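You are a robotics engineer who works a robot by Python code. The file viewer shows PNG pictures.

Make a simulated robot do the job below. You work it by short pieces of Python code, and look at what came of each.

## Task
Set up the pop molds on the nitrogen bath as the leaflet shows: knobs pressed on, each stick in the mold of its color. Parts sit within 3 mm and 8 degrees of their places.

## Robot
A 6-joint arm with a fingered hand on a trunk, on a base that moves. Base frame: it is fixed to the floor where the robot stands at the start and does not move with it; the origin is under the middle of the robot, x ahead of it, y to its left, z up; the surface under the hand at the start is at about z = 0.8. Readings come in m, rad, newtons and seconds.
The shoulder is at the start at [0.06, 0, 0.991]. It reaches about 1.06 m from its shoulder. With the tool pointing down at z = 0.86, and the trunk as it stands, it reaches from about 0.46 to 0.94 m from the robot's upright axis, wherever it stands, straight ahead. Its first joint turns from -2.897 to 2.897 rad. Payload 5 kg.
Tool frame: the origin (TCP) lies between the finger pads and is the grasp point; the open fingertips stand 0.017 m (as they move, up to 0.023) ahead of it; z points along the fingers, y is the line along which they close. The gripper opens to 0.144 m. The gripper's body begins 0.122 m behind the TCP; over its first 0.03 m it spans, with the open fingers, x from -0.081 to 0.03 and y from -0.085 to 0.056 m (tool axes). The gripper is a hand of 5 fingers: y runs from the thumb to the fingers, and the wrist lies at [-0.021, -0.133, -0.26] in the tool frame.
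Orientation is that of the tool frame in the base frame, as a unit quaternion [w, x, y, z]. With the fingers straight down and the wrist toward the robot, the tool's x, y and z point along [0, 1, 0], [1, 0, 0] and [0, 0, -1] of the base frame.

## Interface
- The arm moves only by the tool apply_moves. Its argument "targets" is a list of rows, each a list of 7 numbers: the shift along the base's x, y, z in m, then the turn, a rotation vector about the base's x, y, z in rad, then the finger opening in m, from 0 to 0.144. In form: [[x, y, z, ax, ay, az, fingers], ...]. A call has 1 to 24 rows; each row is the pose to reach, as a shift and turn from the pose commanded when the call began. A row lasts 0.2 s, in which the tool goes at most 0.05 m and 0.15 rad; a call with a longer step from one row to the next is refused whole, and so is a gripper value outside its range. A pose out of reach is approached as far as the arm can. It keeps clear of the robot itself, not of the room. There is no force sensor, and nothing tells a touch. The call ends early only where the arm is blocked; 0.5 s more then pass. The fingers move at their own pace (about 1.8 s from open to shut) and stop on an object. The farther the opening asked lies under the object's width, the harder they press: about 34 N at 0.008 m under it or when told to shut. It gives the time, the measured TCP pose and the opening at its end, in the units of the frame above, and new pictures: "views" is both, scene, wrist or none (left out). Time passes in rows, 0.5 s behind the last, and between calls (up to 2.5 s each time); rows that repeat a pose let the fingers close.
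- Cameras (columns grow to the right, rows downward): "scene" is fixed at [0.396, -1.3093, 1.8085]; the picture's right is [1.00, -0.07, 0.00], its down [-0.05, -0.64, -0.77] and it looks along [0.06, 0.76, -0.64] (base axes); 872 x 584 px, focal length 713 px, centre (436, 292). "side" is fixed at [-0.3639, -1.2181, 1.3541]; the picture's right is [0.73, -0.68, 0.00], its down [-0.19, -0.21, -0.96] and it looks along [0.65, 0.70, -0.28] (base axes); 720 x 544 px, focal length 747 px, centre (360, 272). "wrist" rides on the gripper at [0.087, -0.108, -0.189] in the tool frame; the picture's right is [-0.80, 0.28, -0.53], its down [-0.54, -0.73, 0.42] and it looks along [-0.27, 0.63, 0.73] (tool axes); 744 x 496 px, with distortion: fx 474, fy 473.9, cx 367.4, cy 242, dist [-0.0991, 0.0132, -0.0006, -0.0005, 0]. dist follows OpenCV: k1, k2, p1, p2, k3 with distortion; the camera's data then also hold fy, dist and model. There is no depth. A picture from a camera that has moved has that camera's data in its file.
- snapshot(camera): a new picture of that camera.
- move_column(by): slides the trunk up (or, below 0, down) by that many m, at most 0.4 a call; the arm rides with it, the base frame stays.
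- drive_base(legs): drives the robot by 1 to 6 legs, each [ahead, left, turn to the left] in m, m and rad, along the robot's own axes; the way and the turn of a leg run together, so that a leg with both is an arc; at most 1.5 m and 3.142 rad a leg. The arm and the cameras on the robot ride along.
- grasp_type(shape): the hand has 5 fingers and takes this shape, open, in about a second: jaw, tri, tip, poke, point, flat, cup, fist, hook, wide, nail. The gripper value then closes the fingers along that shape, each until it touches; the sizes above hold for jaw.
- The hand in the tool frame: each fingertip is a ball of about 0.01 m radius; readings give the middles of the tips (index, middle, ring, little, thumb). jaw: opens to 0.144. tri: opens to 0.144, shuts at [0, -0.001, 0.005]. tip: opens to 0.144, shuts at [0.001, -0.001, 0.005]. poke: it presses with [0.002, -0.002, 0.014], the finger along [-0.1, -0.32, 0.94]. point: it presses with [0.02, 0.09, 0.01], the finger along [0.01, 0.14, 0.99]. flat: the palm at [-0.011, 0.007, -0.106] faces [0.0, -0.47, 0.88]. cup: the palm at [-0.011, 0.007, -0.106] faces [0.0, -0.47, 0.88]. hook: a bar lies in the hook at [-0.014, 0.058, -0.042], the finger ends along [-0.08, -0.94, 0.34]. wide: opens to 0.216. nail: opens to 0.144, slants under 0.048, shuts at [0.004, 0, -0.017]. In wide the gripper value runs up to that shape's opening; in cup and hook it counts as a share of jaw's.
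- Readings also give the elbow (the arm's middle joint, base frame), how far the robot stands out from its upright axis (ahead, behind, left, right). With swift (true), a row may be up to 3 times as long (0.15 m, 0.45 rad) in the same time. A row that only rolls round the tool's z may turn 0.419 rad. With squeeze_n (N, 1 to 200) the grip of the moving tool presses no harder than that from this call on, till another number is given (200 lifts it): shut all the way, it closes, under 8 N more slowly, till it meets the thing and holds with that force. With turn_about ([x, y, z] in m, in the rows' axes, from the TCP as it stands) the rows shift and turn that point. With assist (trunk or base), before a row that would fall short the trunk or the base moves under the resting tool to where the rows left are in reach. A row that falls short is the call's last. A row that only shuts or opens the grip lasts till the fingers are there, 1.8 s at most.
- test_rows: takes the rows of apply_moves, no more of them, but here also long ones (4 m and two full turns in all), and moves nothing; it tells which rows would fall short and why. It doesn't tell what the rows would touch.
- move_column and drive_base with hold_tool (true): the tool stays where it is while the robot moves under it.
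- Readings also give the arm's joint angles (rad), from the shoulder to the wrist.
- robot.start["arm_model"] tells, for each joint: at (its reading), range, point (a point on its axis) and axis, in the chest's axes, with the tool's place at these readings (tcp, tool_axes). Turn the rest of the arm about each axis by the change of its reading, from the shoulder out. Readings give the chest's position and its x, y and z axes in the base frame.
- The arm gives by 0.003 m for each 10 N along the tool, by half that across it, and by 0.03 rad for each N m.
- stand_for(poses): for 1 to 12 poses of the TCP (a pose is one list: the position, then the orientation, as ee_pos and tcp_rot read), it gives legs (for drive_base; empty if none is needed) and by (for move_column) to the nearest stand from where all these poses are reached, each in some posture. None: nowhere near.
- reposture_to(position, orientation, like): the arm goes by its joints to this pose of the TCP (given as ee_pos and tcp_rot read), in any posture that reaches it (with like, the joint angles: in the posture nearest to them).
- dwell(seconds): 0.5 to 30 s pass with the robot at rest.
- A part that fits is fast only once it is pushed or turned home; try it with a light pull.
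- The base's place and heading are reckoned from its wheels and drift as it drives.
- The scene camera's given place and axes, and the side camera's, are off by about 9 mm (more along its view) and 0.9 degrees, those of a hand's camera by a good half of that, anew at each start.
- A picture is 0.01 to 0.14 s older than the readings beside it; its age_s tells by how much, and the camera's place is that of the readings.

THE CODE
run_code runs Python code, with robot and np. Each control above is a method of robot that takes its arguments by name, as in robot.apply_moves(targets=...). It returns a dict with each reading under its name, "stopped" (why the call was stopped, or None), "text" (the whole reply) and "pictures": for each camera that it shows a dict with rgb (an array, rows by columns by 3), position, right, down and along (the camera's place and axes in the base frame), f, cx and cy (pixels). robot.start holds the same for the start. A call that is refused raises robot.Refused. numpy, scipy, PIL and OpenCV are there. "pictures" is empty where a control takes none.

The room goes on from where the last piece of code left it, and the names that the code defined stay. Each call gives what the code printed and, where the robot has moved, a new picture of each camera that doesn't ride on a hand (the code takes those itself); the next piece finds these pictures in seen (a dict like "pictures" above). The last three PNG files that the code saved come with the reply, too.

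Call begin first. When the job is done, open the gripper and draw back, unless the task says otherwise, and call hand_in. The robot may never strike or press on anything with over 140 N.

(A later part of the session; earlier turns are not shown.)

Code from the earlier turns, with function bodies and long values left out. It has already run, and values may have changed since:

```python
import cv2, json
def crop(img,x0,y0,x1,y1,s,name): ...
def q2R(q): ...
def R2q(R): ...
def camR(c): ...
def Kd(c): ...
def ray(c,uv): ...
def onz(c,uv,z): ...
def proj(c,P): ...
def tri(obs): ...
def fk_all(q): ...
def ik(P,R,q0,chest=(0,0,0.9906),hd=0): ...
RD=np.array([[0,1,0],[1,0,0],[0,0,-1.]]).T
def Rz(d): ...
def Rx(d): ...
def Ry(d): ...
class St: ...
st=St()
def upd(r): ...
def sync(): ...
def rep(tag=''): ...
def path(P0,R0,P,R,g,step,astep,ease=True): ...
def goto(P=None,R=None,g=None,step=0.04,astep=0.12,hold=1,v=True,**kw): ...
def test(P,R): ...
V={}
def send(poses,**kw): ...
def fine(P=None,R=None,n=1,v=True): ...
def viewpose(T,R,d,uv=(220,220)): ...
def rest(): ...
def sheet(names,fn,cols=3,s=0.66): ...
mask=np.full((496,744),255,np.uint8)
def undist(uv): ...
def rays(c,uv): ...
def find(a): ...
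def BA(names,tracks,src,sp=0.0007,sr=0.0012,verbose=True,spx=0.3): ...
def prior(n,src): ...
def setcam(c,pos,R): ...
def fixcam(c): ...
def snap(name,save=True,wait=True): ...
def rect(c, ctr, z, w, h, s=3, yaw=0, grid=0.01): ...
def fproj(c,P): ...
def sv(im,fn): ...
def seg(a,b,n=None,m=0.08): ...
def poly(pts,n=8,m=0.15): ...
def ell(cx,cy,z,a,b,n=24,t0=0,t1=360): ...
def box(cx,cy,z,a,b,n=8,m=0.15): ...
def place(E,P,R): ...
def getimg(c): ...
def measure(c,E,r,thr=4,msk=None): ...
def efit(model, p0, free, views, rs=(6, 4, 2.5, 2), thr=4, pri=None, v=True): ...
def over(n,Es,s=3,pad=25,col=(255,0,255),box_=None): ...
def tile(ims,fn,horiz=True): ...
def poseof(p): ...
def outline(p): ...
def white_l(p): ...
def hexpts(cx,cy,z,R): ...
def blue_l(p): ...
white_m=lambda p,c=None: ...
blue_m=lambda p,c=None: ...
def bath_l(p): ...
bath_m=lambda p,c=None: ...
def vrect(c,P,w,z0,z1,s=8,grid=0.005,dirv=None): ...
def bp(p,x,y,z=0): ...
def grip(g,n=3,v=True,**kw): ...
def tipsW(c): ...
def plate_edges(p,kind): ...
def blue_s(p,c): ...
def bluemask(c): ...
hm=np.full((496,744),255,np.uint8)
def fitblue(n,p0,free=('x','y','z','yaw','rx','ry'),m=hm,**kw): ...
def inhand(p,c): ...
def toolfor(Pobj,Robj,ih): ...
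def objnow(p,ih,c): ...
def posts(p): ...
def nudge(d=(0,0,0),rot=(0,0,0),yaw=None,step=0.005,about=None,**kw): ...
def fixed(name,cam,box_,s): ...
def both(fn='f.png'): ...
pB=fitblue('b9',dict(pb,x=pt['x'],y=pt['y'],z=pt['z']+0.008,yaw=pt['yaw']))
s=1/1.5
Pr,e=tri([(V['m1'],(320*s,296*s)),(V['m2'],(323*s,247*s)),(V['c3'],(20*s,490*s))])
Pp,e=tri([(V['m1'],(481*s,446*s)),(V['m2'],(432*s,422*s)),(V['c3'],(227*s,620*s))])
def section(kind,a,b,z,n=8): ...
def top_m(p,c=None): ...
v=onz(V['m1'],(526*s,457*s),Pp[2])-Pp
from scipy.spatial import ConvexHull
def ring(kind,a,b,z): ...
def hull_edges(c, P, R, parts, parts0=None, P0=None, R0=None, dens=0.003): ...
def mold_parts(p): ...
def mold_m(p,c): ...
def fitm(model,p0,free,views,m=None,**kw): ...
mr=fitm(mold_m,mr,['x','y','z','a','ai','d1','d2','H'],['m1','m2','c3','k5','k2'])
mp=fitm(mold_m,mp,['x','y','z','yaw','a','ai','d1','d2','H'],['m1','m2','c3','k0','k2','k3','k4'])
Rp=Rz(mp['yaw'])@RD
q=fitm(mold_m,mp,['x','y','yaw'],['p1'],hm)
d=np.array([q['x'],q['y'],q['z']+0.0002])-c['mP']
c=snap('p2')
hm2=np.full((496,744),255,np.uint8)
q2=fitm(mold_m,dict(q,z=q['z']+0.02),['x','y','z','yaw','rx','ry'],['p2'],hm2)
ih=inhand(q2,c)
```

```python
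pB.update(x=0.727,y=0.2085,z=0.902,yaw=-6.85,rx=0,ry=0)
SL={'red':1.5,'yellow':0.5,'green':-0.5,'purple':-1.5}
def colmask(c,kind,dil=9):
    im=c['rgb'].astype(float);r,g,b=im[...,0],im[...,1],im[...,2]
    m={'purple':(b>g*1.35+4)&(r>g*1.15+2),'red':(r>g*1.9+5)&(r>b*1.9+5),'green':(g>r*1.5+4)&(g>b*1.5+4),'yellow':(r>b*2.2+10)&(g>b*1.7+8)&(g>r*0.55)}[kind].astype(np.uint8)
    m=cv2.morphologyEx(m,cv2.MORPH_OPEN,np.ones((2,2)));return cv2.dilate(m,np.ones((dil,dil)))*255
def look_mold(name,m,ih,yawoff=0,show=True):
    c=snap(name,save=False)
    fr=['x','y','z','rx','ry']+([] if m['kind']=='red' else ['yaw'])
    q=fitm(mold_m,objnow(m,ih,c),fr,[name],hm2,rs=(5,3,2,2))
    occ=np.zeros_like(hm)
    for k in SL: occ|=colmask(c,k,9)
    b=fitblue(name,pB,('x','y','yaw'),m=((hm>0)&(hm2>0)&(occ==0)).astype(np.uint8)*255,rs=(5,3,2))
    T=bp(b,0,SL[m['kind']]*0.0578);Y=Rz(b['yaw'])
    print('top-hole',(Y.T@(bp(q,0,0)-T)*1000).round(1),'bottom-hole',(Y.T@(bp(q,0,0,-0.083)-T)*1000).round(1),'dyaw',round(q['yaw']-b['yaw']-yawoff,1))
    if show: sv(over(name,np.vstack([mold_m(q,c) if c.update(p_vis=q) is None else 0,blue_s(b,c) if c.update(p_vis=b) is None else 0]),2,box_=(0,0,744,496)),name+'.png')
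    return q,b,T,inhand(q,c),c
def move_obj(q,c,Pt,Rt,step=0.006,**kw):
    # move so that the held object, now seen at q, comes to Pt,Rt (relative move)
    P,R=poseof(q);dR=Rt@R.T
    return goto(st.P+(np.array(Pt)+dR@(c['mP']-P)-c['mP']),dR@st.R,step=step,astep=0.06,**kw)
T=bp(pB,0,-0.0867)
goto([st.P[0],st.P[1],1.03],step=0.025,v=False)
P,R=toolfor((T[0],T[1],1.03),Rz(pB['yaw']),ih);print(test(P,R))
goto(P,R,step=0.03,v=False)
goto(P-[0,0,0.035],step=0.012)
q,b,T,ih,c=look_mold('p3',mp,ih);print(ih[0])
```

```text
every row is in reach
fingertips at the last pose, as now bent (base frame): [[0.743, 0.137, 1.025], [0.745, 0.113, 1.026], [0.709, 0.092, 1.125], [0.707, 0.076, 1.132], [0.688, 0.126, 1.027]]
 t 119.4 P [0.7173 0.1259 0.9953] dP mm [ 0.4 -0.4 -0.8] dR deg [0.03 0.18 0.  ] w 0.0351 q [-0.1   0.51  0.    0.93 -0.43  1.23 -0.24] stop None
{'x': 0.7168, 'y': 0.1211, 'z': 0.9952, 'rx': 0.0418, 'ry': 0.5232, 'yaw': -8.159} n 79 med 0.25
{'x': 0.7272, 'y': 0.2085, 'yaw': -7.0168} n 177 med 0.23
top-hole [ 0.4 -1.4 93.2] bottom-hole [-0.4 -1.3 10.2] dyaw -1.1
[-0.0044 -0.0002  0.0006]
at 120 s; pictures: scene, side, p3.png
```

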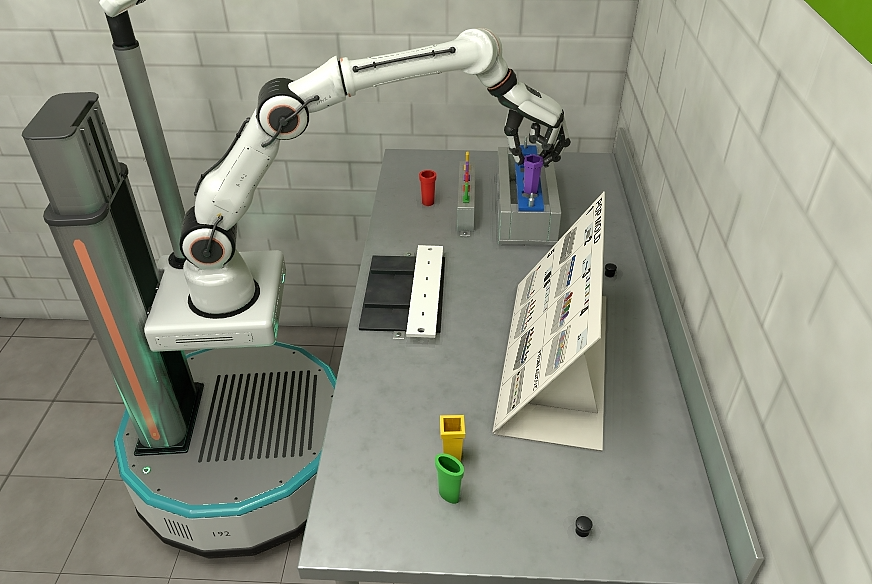

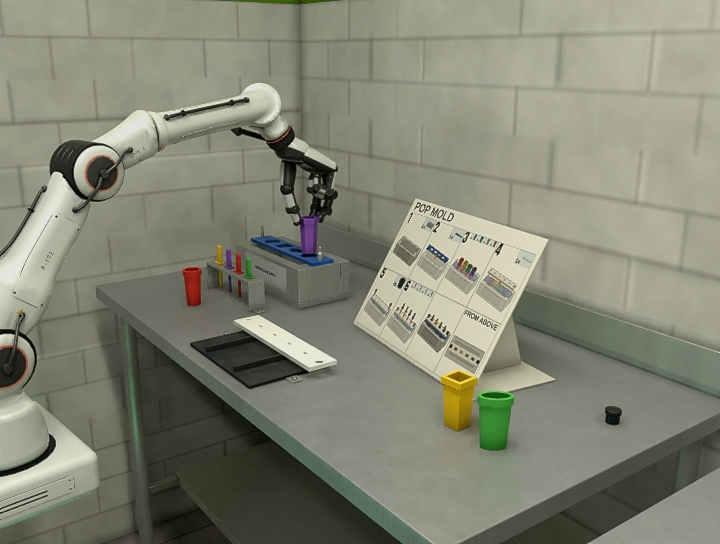

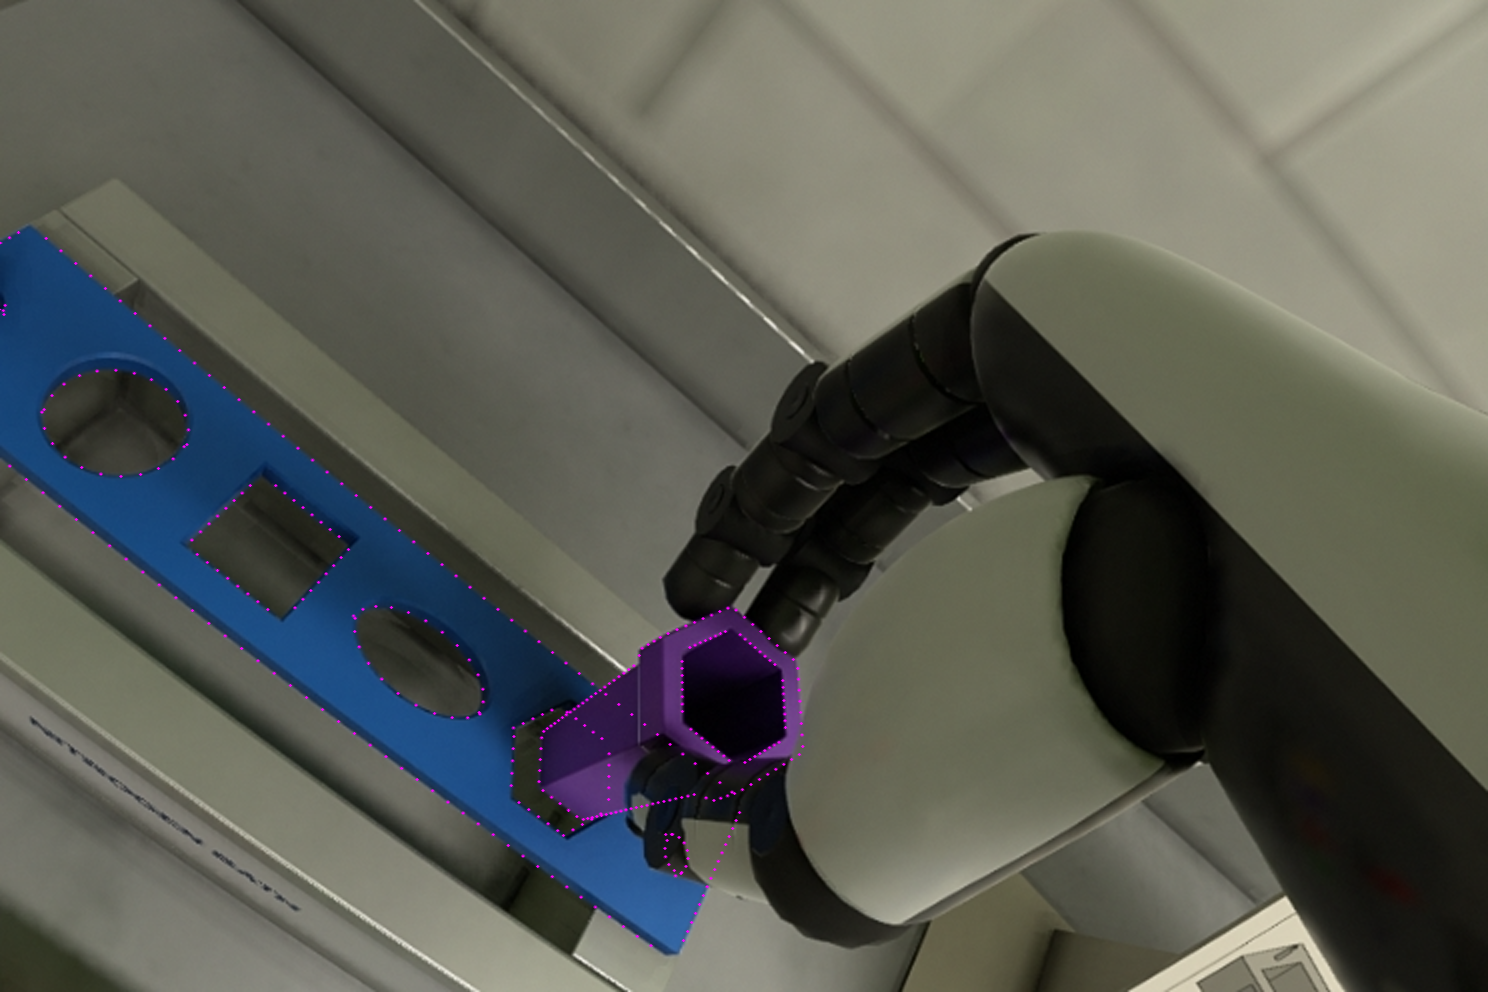

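```python
move_obj(q,c,T+[0,0,0.09],Rz(b['yaw']),v=False)
goto(st.P-[0,0,0.045],step=0.007)
q,b,T,ih,c=look_mold('p4',mp,ih,show=False);print(ih[0])
move_obj(q,c,T+[0,0,0.04],Rz(b['yaw']),v=False)
goto(st.P-[0,0,0.0235],step=0.005)
q,b,T,ih,c=look_mold('p5',mp,ih);print(ih[0])
```

```text
t 123.0 P [0.7164 0.1276 0.9488] dP mm [-0.2 -0.1  0.9] dR deg [ 0.05  0.13 -0.32] w 0.0355 q [-0.1   0.47  0.    1.11 -0.36  1.05 -0.19] stop None
{'x': 0.7157, 'y': 0.1231, 'z': 0.9486, 'rx': 1.2023, 'ry': 0.3363, 'yaw': -5.7856} n 57 med 0.21
{'x': 0.728, 'y': 0.2098, 'yaw': -7.0689} n 166 med 0.22
top-hole [-1.6 -0.9 46.6] bottom-hole [ -2.1   0.9 -36.4] dyaw 1.3
[-0.0044 -0.0004  0.0004]
 t 126.7 P [0.7168 0.1273 0.921 ] dP mm [-1.6 -1.1  3.3] dR deg [ 0.   -0.02  0.14] w 0.0361 q [-0.11  0.47  0.    1.19 -0.4   0.96 -0.1 ] stop None
{'x': 0.7168, 'y': 0.1225, 'z': 0.9193, 'rx': -1.3493, 'ry': -1.9439, 'yaw': -7.9714} n 59 med 0.14
{'x': 0.7279, 'y': 0.2083, 'yaw': -6.9198} n 147 med 0.28
top-hole [-0.7  0.2 17.3] bottom-hole [  2.1  -1.8 -65.6] dyaw -1.1
[-0.0048 -0.0007  0.0008]
at 127 s; pictures: scene, side, p5.png
```

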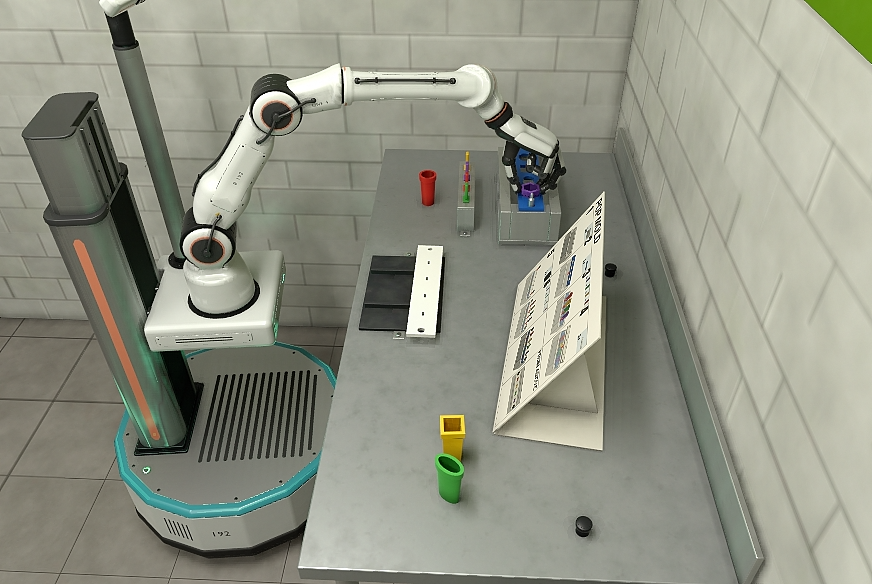

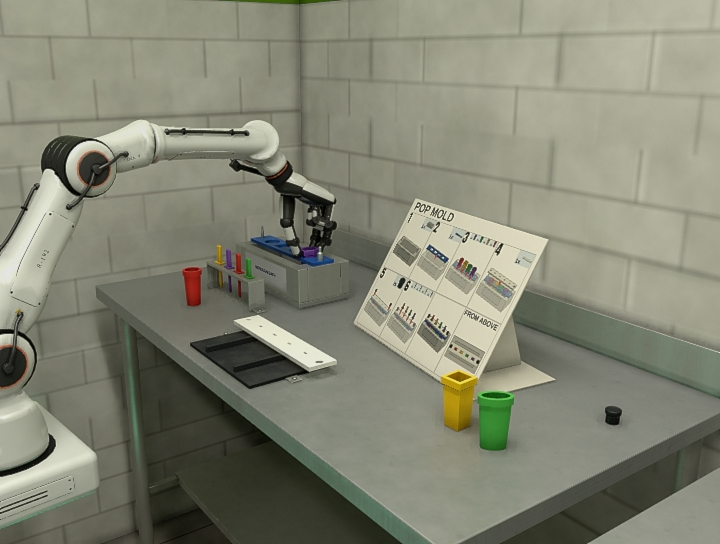

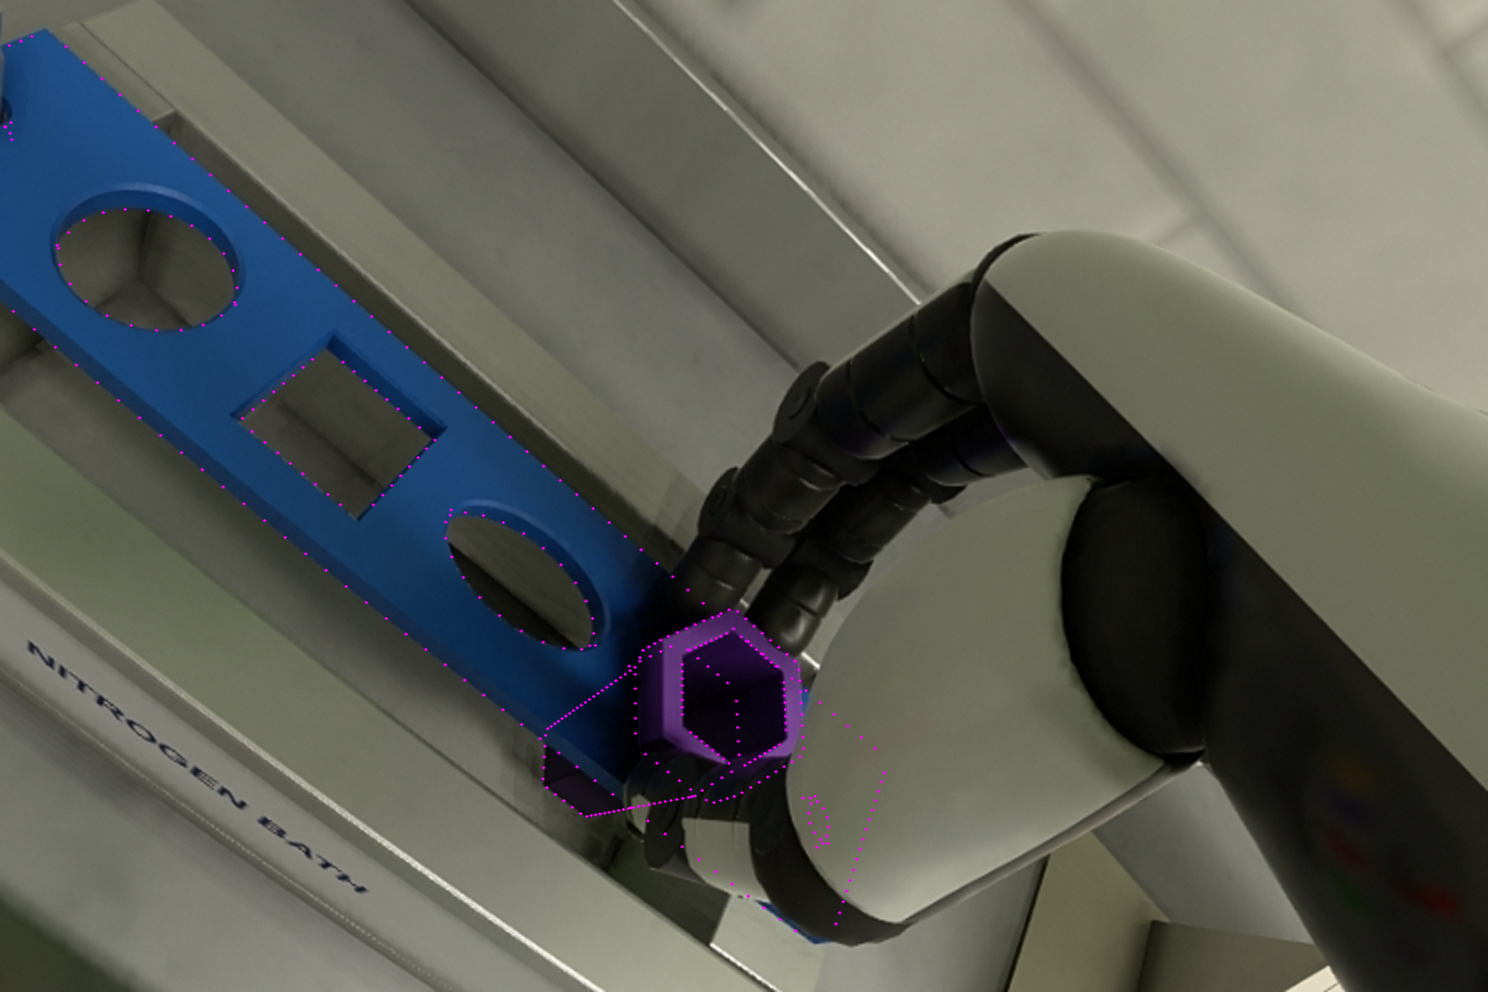

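```python
goto(st.P+[0,0,0.0015],v=False)
grip(0.056,n=4)
goto(st.P+[0,0,0.04],step=0.01,v=False); c=snap('p6',save=False)
q=fitm(top_m,dict(mp,x=T[0],y=T[1],z=0.914,yaw=b['yaw']),['x','y','z','yaw'],['p6'],hm);print(T)
sv(over('p6',top_m(q),4,pad=70),'p6.png')
goto(st.P+[-0.08,0,0.05],g=0.1,v=False)
goto((0.48,-0.1,1.02),Rz(-15)@RD,v=False)
Tm=np.array([0.46,-0.585,0.87])
for i,(yaw,pit,d_) in enumerate([(-30,10,0.36),(-70,0,0.36),(-50,25,0.36)]):
    R=Rz(yaw)@Ry(pit)@RD;P=viewpose(Tm,R,d_,(230,230));print(P,test(P,R))
```

```text
grip 0.056 -> 0.0564 [[0.0135, 0.0377, 0.0057], [-0.0141, 0.0376, 0.0048], [-0.0349, -0.0097, -0.0779], [-0.0518, -0.0115, -0.0881], [-0.0002, -0.0385, 0.004]]
{'x': 0.7167, 'y': 0.1225, 'z': 0.9159, 'yaw': -7.3366} n 65 med 0.17
[0.7175 0.1222 0.902 ]
[ 0.364  -0.6199  0.9973] would fall short: row 1 (row 1: the arm is stretched; short by 0.075 m and 0.052 rad; the last pose is in reach with the trunk moved by 0.15 m; with assist the robot looks for a place from which the rows are in reach)
fingertips at the last pose, as now bent (base frame): [[0.42, -0.639, 0.981], [0.408, -0.661, 0.982], [0.349, -0.653, 1.076], [0.342, -0.667, 1.086], [0.31, -0.59, 1.004]]
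[ 0.3568 -0.5302  0.984 ] every row is in reach
fingertips at the last pose, as now bent (base frame): [[0.389, -0.583, 0.978], [0.366, -0.592, 0.979], [0.32, -0.534, 1.062], [0.305, -0.538, 1.072], [0.335, -0.473, 0.98]]
[ 0.3805 -0.6119  1.01  ] would fall short: row 1 (row 1: the arm is stretched; short by 0.145 m and 0.209 rad; no clear posture reaches the last pose from here; it does with the base 0.0 m ahead and -0.1 to the left and the trunk moved by 0.3; with assist the robot looks for a place from which the rows are in reach)
fingertips at the last pose, as now bent (base frame): [[0.423, -0.644, 0.979], [0.404, -0.661, 0.98], [0.369, -0.654, 1.085], [0.359, -0.667, 1.095], [0.343, -0.569, 1.033]]
at 137 s; pictures: scene, side, p6.png
```

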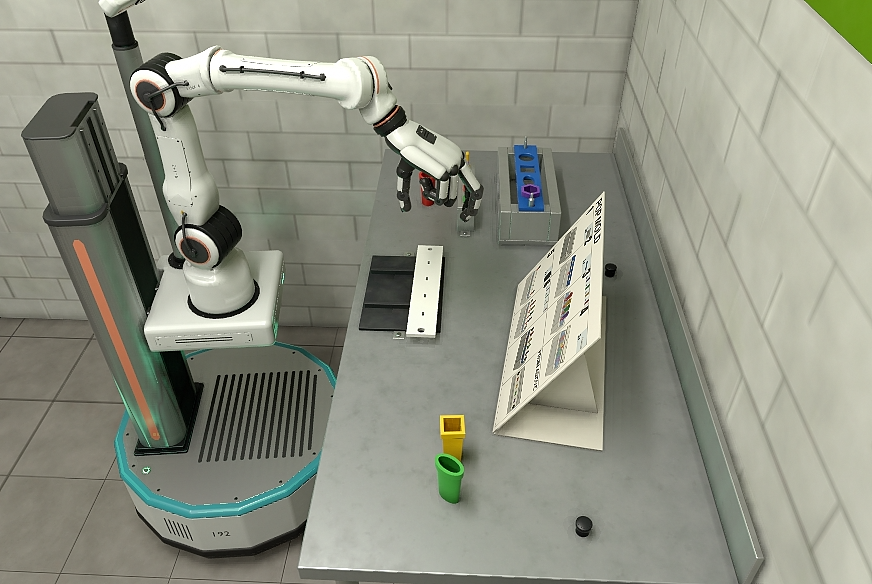

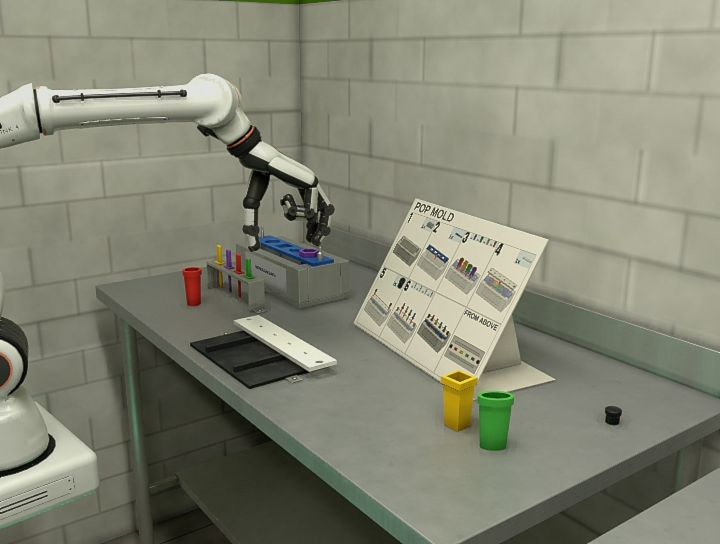

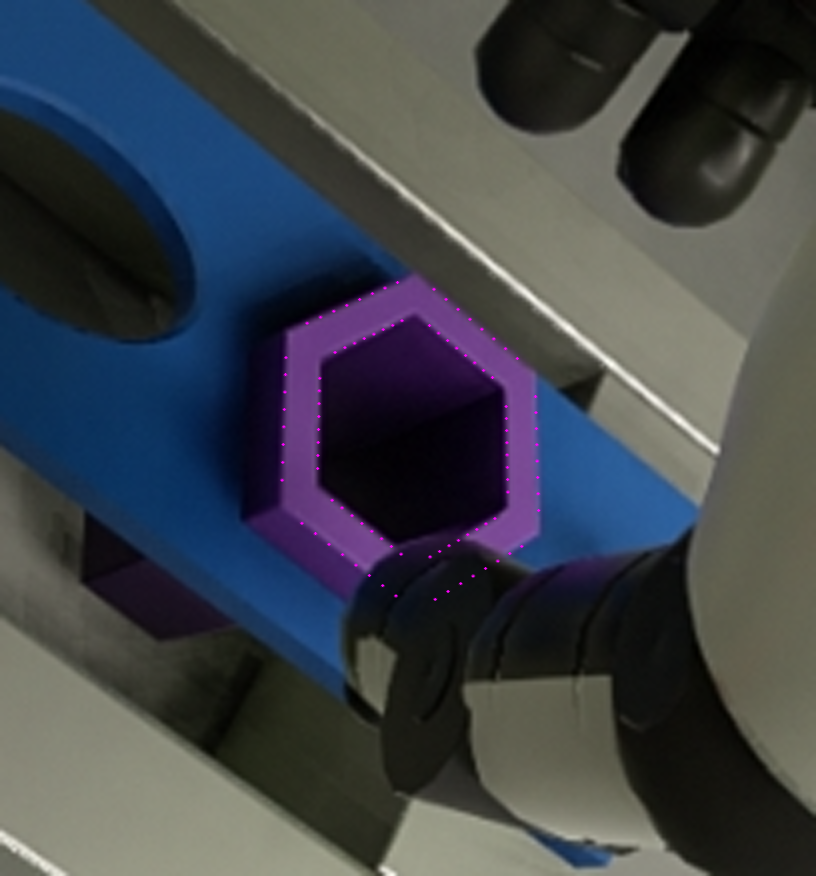

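```python
goto((0.42,-0.35,1.02),Rz(-40)@RD,v=False)
for i,(yaw,pit,d_) in enumerate([(-75,5,0.36),(-45,0,0.35),(-15,-12,0.38)]):
    R=Rz(yaw)@Ry(pit)@RD;P=viewpose(Tm,R,d_,(230,230));t=test(P,R);print(P,t[:100])
    if t.startswith('every'):
        goto(P,R);snap('g%d'%i)
```

```text
[ 0.3646 -0.5313  0.9911] every row is in reach
fingertips at the last pose, as now bent (base frame): [[0.392, -0.586, 0.98],
 t 142.3 P [ 0.3639 -0.53    0.9907] dP mm [-0.7  1.3 -0.4] dR deg [-0.03  0.03  0.08] w 0.0992 q [ 0.95  0.44  0.    1.03 -0.59  1.37  0.  ] stop None
[ 0.347  -0.5829  0.9756] every row is in reach
fingertips at the last pose, as now bent (base frame): [[0.398, -0.617, 0.97],
 t 144.5 P [ 0.3467 -0.5835  0.9752] dP mm [-0.3 -0.6 -0.4] dR deg [ 0.11  0.04 -0.08] w 0.0992 q [ 1.12  0.51  0.    0.98 -0.11  1.23 -0.74] stop None
[ 0.3214 -0.6284  0.9776] every row is in reach
fingertips at the last pose, as now bent (base frame): [[0.382, -0.633, 0.984]
 t 146.9 P [ 0.3219 -0.6306  0.9802] dP mm [ 0.5 -2.2  2.6] dR deg [-0.39 -0.07 -0.08] w 0.0992 q [ 1.32  0.75  0.    0.66  0.3   1.54 -1.56] stop None
at 147 s; pictures: scene, side, g0.png, g1.png, g2.png
```

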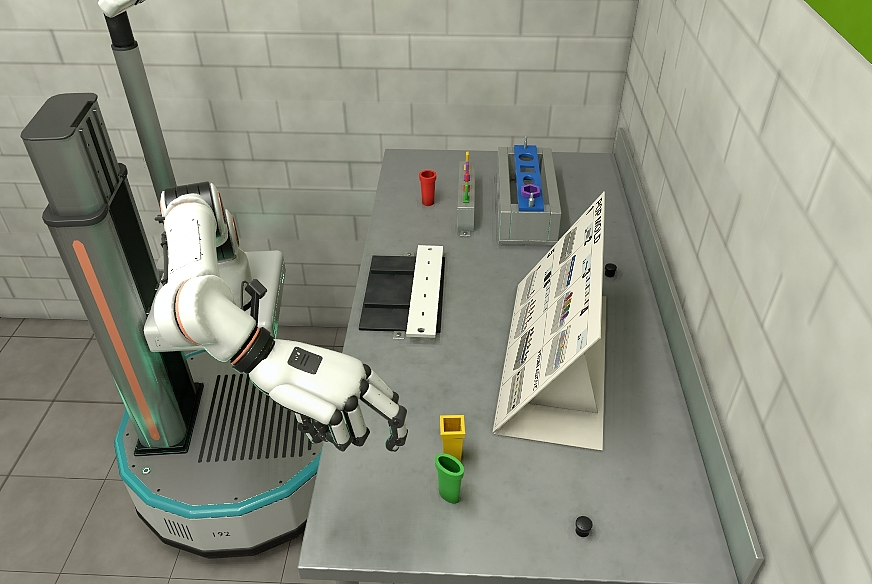

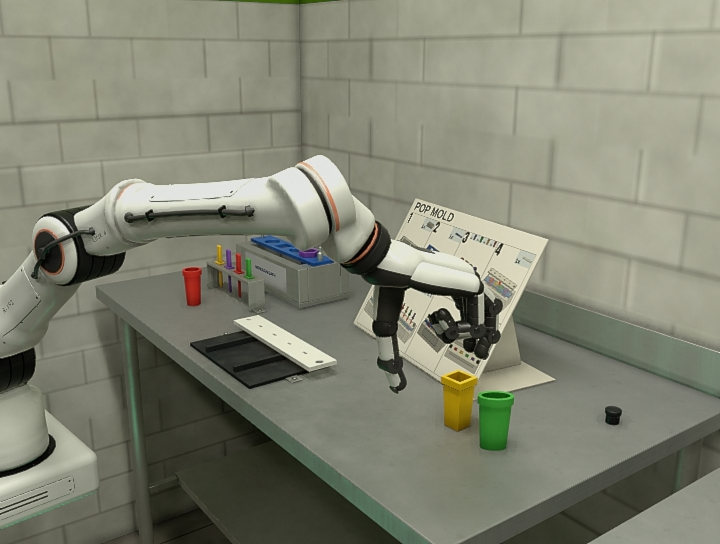

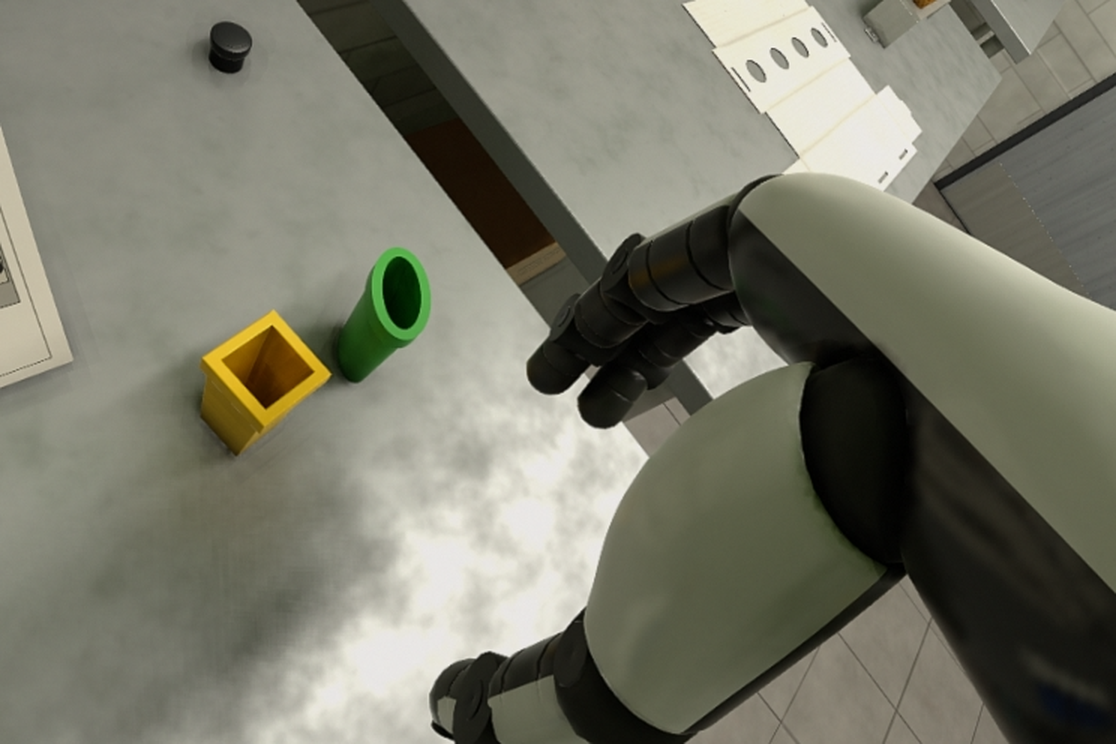

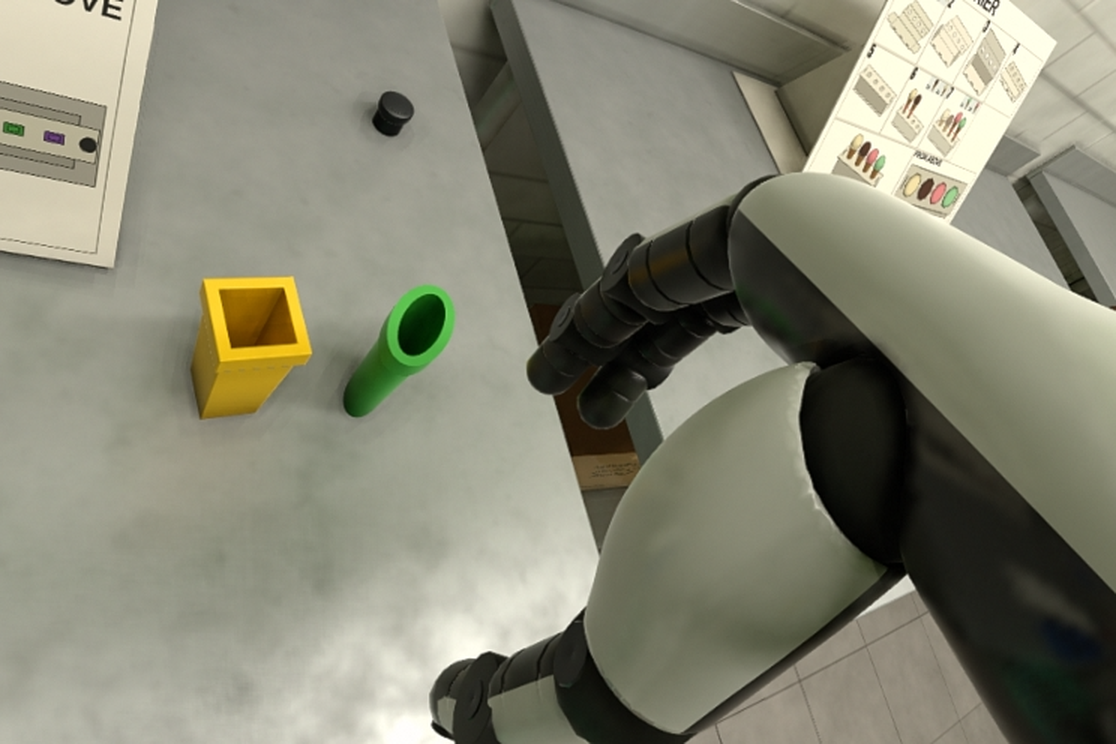

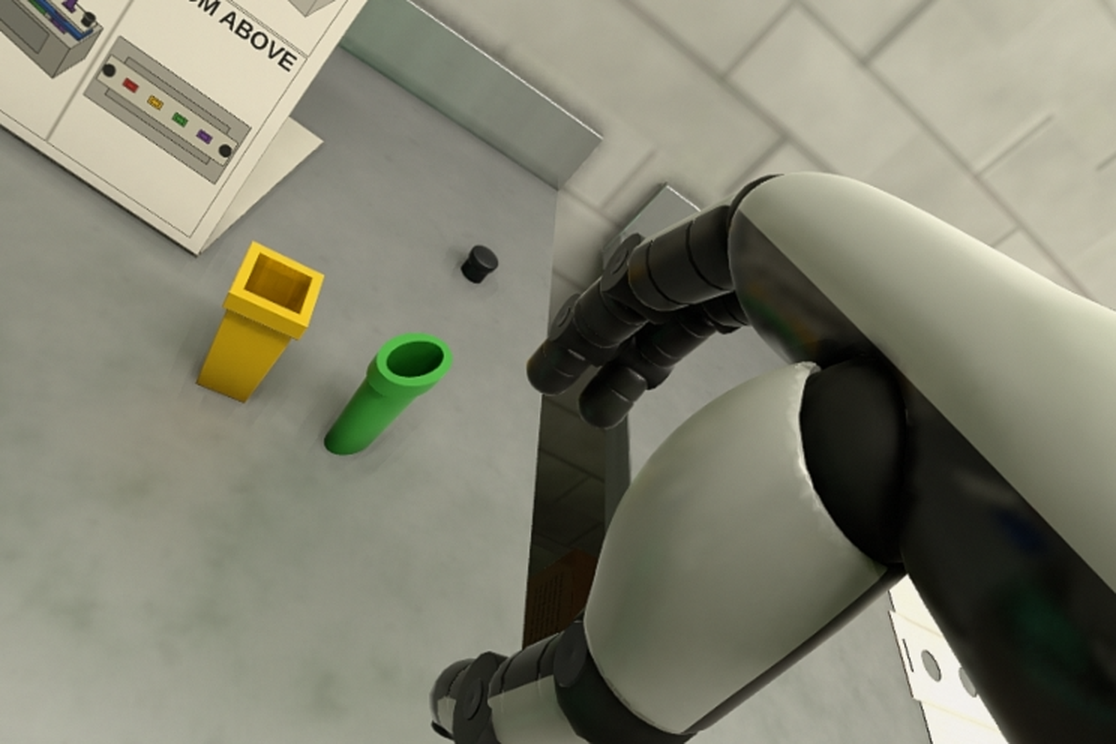

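```python
s=1/1.5;gv=['g0','g1','g2']
Pg,e=tri([(V['g0'],(401*s,294*s)),(V['g1'],(421*s,324*s)),(V['g2'],(414*s,359*s))]);print(Pg,e)
Py,e=tri([(V['g0'],(267*s,367*s)),(V['g1'],(257*s,318*s)),(V['g2'],(277*s,282*s))]);print(Py,e)
K1,e=tri([(V['g0'],(231*s,38*s)),(V['g1'],(398*s,104*s)),(V['g2'],(485*s,257*s))]);print(K1,e)
v=onz(V['g1'],(294*s,277*s),Py[2])-onz(V['g1'],(203*s,279*s),Py[2]);ay=np.degrees(np.arctan2(v[1],v[0]));print(np.linalg.norm(v),ay)
v=onz(V['g0'],(398*s,248*s),Pg[2])-onz(V['g0'],(406*s,341*s),Pg[2]);ag=np.degrees(np.arctan2(v[1],v[0]));print(np.linalg.norm(v),ag)
my=dict(kind='yellow',x=Py[0],y=Py[1],z=Py[2],yaw=(ay+45)%90-45,a=0.02,ai=0.0145,d1=0.0025,d2=0.006,H=0.083,rx=0,ry=0)
mg=dict(kind='green',x=Pg[0],y=Pg[1],z=Pg[2],yaw=(ag-90+90)%180-90,a=0.016,b=0.027,ai=0.0105,bi=0.0215,d1=0.0025,d2=0.006,H=0.083,rx=0,ry=0)
for _ in range(2):
    my=fitm(mold_m,my,['x','y','z','yaw','a','ai','d1','d2','H'],gv,mask)
    mg=fitm(mold_m,mg,['x','y','z','yaw','a','ai','b','bi','d1','d2','H'],gv,mask)
def ov(model,p,n,s=4,pad=25):
    V[n]['p_vis']=p;return over(n,model(p,V[n]),s,pad)
tile([ov(mold_m,m,n,3) for m in (mg,my) for n in gv[:2]],'a.png')
for yw in (mg['yaw'],mg['yaw']-180,mg['yaw']-90):
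    for dz in (0,0.05,0.1):
        print(yw,dz,*ik((mg['x'],mg['y'],0.884),Rz(yw)@RD,[1,0.6,0,1,0,1.2,-0.9],chest=(-0.086,0.05,0.873+dz)))
    print(test((mg['x'],mg['y'],0.884),Rz(yw)@RD))
```

```text
[ 0.4613 -0.6215  0.8832] [0.0012, 0.0004, 0.0009]
[ 0.4736 -0.5425  0.8835] [0.0009, 0.0004, 0.0009]
[ 0.6647 -0.7026  0.8208] [0.0019, 0.0009, 0.0011]
0.040521945356401384 -92.55756253323948
0.052896711438409266 -42.230280065318645
{'x': 0.474, 'y': -0.5434, 'z': 0.8838, 'yaw': -1.5063, 'a': 0.0197, 'ai': 0.0144, 'd1': 0.0025, 'd2': 0.0052, 'H': 0.0835} n 396 med 0.51
{'x': 0.4623, 'y': -0.6225, 'z': 0.8829, 'yaw': 45.345, 'a': 0.016, 'ai': 0.0104, 'b': 0.0258, 'bi': 0.0208, 'd1': 0.0033, 'd2': 0.005, 'H': 0.0823} n 402 med 0.33
{'x': 0.4739, 'y': -0.5432, 'z': 0.884, 'yaw': -2.356, 'a': 0.0197, 'ai': 0.0144, 'd1': 0.0023, 'd2': 0.0053, 'H': 0.0836} n 394 med 0.45
{'x': 0.4623, 'y': -0.6225, 'z': 0.8829, 'yaw': 45.129, 'a': 0.016, 'ai': 0.0104, 'b': 0.0258, 'bi': 0.0208, 'd1': 0.0034, 'd2': 0.005, 'H': 0.0824} n 405 med 0.34
45.12901073872688 0 [ 1.1036  1.1367  0.      0.2053 -0.0441  2.0792 -2.4403] 0.115150475850631
45.12901073872688 0.05 [ 1.1006  1.1937  0.      0.2053 -0.0353  2.0432 -2.4504] 0.10458073429215303
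45.12901073872688 0.1 [ 1.098   1.2517  0.      0.2053 -0.0213  1.9999 -2.4579] 0.09604686826245229
would fall short: row 1 (row 1: the arm is stretched; short by 0.148 m and 0.942 rad; no clear posture reaches the last pose from here; it does with the base 0.141 m ahead and -0.141 to the left and the trunk moved by 0.15; with assist the robot looks for a place from which the rows are in reach)
fingertips at the last pose, as now bent (base frame): [[0.495, -0.572, 0.878], [0.513, -0.59, 0.879], [0.48, -0.655, 0.962], [0.49, -0.667, 0.972], [0.418, -0.668, 0.88]]
-134.8709892612731 0 [ 0.7785  1.1283  0.      0.2051 -1.3278  2.0069  0.7867] 0.05497269538669342
-134.8709892612731 0.05 [ 0.7799  1.1878  0.      0.2051 -1.3034  1.9724  0.8362] 0.04427579122170745
-134.8709892612731 0.1 [ 0.7809  1.2487  0.      0.2051 -1.2772  1.9302  0.8907] 0.035664220955436504
would fall short: row 1 (row 1: the arm is stretched; short by 0.036 m and 0.436 rad; no clear posture reaches the last pose from here; it does with the base 0.071 m ahead and -0.071 to the left and the trunk moved by 0.15; it does with the tool turned by [-0.367, -0.367, 0.0] rad about the base axes; with assist the robot looks for a place from which the rows are in reach)
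fingertips at the last pose, as now bent (base frame): [[0.429, -0.675, 0.878], [0.411, -0.658, 0.879], [0.444, -0.592, 0.962], [0.434, -0.58, 0.972], [0.506, -0.58, 0.88]]
-44.87098926127312 0 [ 1.003   0.8955  0.      0.5751 -0.1854  1.2254 -0.5922] 6.7280003516672785e-09
-44.87098926127312 0.05 [ 1.003   0.8576  0.      0.7629 -0.1115  1.0461 -0.564 ] 3.715174290567592e-08
-44.87098926127312 0.1 [ 1.003   0.8609  0.      0.8786 -0.0504  0.9061 -0.5505] 5.5857171913442724e-09
every row is in reach
fingertips at the last pose, as now bent (base frame): [[0.514, -0.657, 0.878], [0.496, -0.674, 0.879], [0.43, -0.641, 0.962], [0.418, -0.652, 0.972], [0.418, -0.58, 0.88]]
at 147 s; pictures: scene, side, a.png
```

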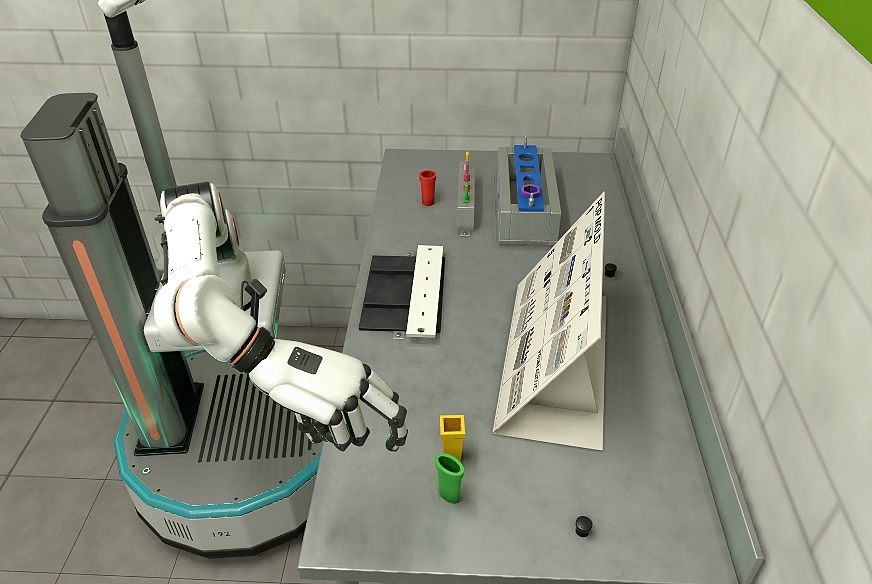

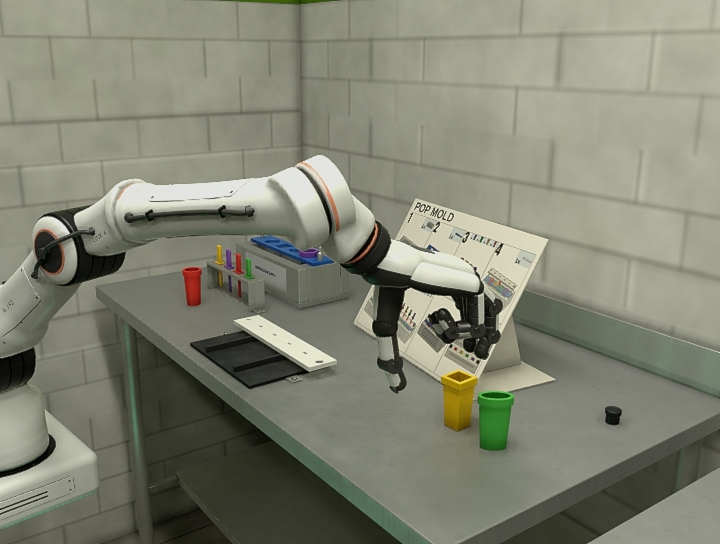

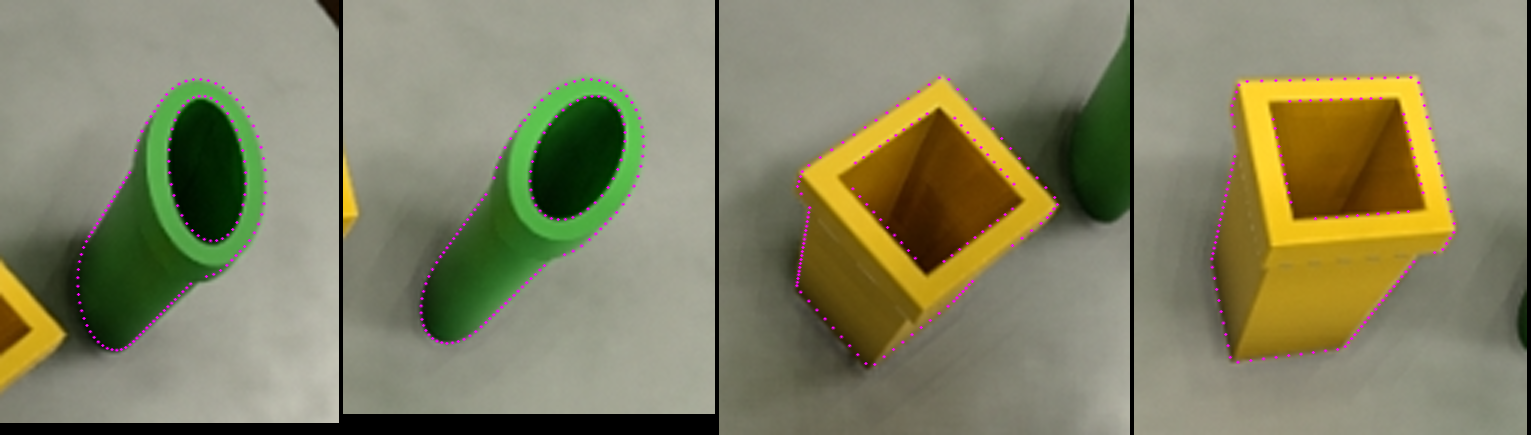

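```python
Rg=Rz(mg['yaw']-90)@RD
print(test((mg['x'],mg['y'],0.925),Rg)[:80])
goto((0.42,-0.58,0.95),Rg,g=0.07,v=False)
goto((mg['x'],mg['y'],0.925),step=0.02,v=False)
goto((mg['x'],mg['y'],0.908),step=0.01);c=snap('g3')
q=fitm(mold_m,mg,['x','y','yaw'],['g3'],hm)
sv(ov(mold_m,q,'g3',4,80),'g3.png')
```

```text
would fall short: row 1 (row 1: the arm is stretched; short by 0.005 m and 0.017
 t 151.9 P [ 0.4624 -0.624   0.9087] dP mm [ 0.1 -1.5  0.7] dR deg [0.17 0.19 0.05] w 0.07 q [ 1.    0.96  0.    0.39 -0.25  1.37 -0.62] stop None
{'x': 0.4632, 'y': -0.6229, 'yaw': 44.9646} n 114 med 0.21
at 152 s; pictures: scene, side, g3.png
```

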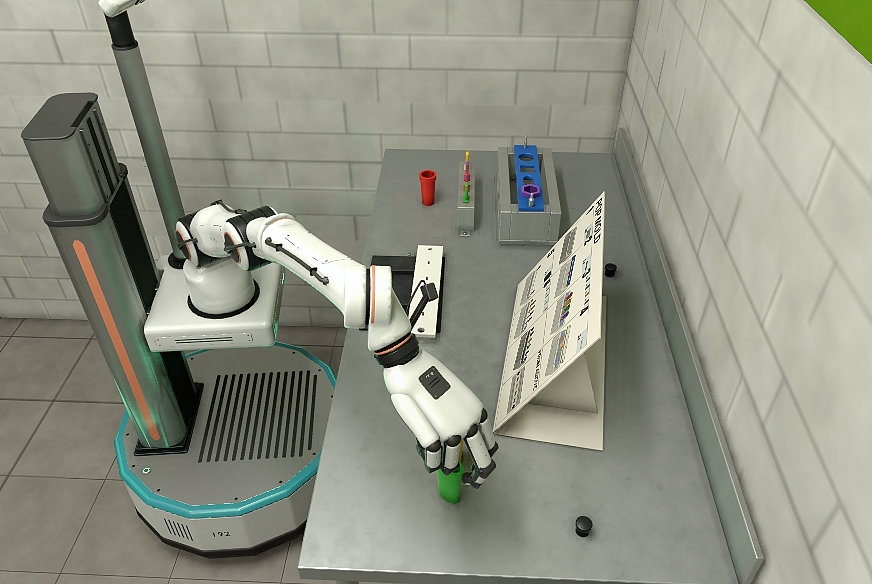

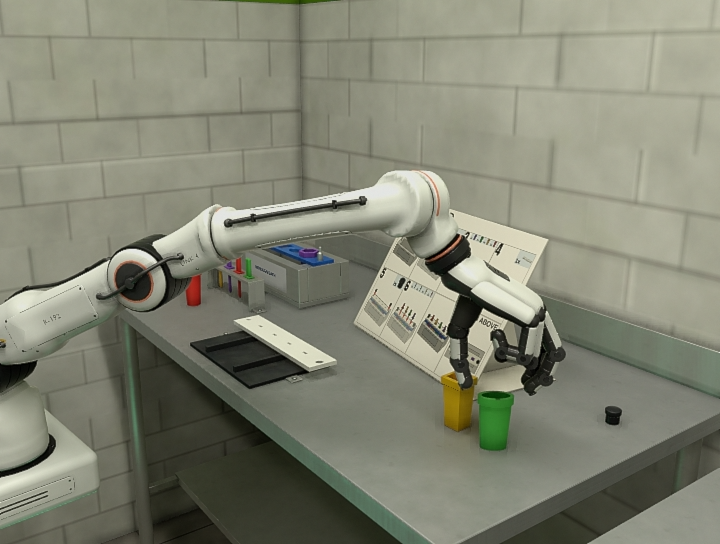

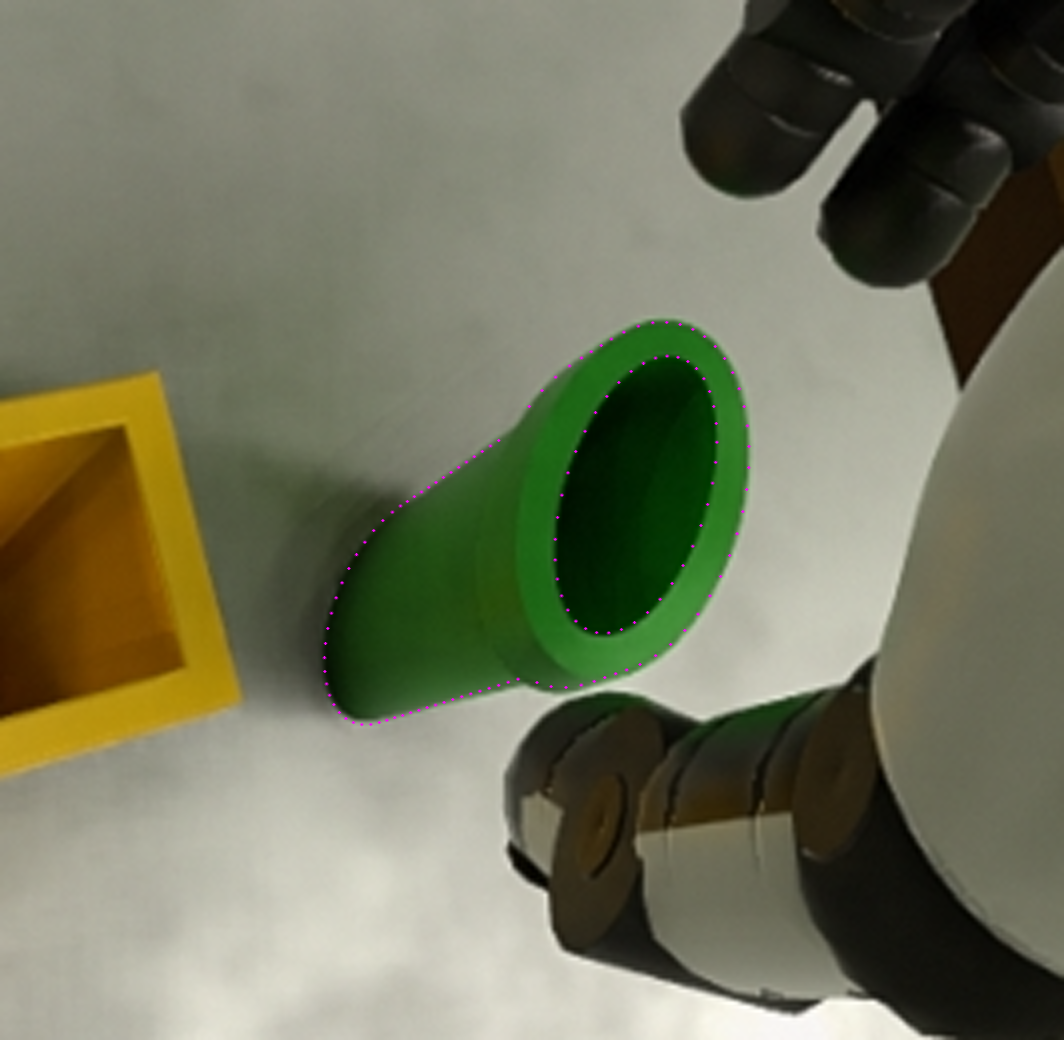

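```python
d=np.array([q['x'],q['y'],q['z']+0.0002])+st.R@[0,-0.0012,0]-c['mP'];print(d)
goto(st.P+d,step=0.008)
grip(0.0,n=4,squeeze_n=8)
goto(st.P+[0,0,0.012],step=0.005); c=snap('g4',save=False)
q2=fitm(mold_m,dict(q,z=q['z']+0.012),['x','y','z','yaw','rx','ry'],['g4'],hm2)
ih=inhand(q2,c);print(ih,st.last['gripper_width'])
sv(ov(mold_m,q2,'g4',4,80),'g4.png')
```

```text
[-0.0007  0.0027 -0.026 ]
 t 153.9 P [ 0.4623 -0.6213  0.882 ] dP mm [ 0.7 -1.6 -0. ] dR deg [ 0.   -0.    0.15] w 0.07 q [ 1.    0.87  0.    0.62 -0.18  1.2  -0.58] stop None
grip 0.0 -> 0.0431 [[0.0125, 0.0284, 0.005], [-0.0114, 0.0299, 0.0053], [-0.0358, -0.0089, -0.0922], [-0.0524, -0.0078, -0.0988], [0.0007, -0.0352, 0.004]]
 t 157.8 P [ 0.4626 -0.6198  0.8963] dP mm [ 1.  -0.1  2.3] dR deg [ 0.   -0.    0.15] w 0.0436 q [ 1.    0.88  0.    0.57 -0.2   1.25 -0.59] stop None
{'x': 0.4619, 'y': -0.6193, 'z': 0.898, 'yaw': 44.7939, 'rx': -0.5469, 'ry': -1.0919} n 77 med 0.26
(array([ 0.0003, -0.0004, -0.0028]), array([[ 0.9998,  0.0081, -0.0196],
       [ 0.0079, -0.9999, -0.0105],
       [-0.0197,  0.0103, -0.9998]])) 0.0436
at 158 s; pictures: scene, side, g4.png
```

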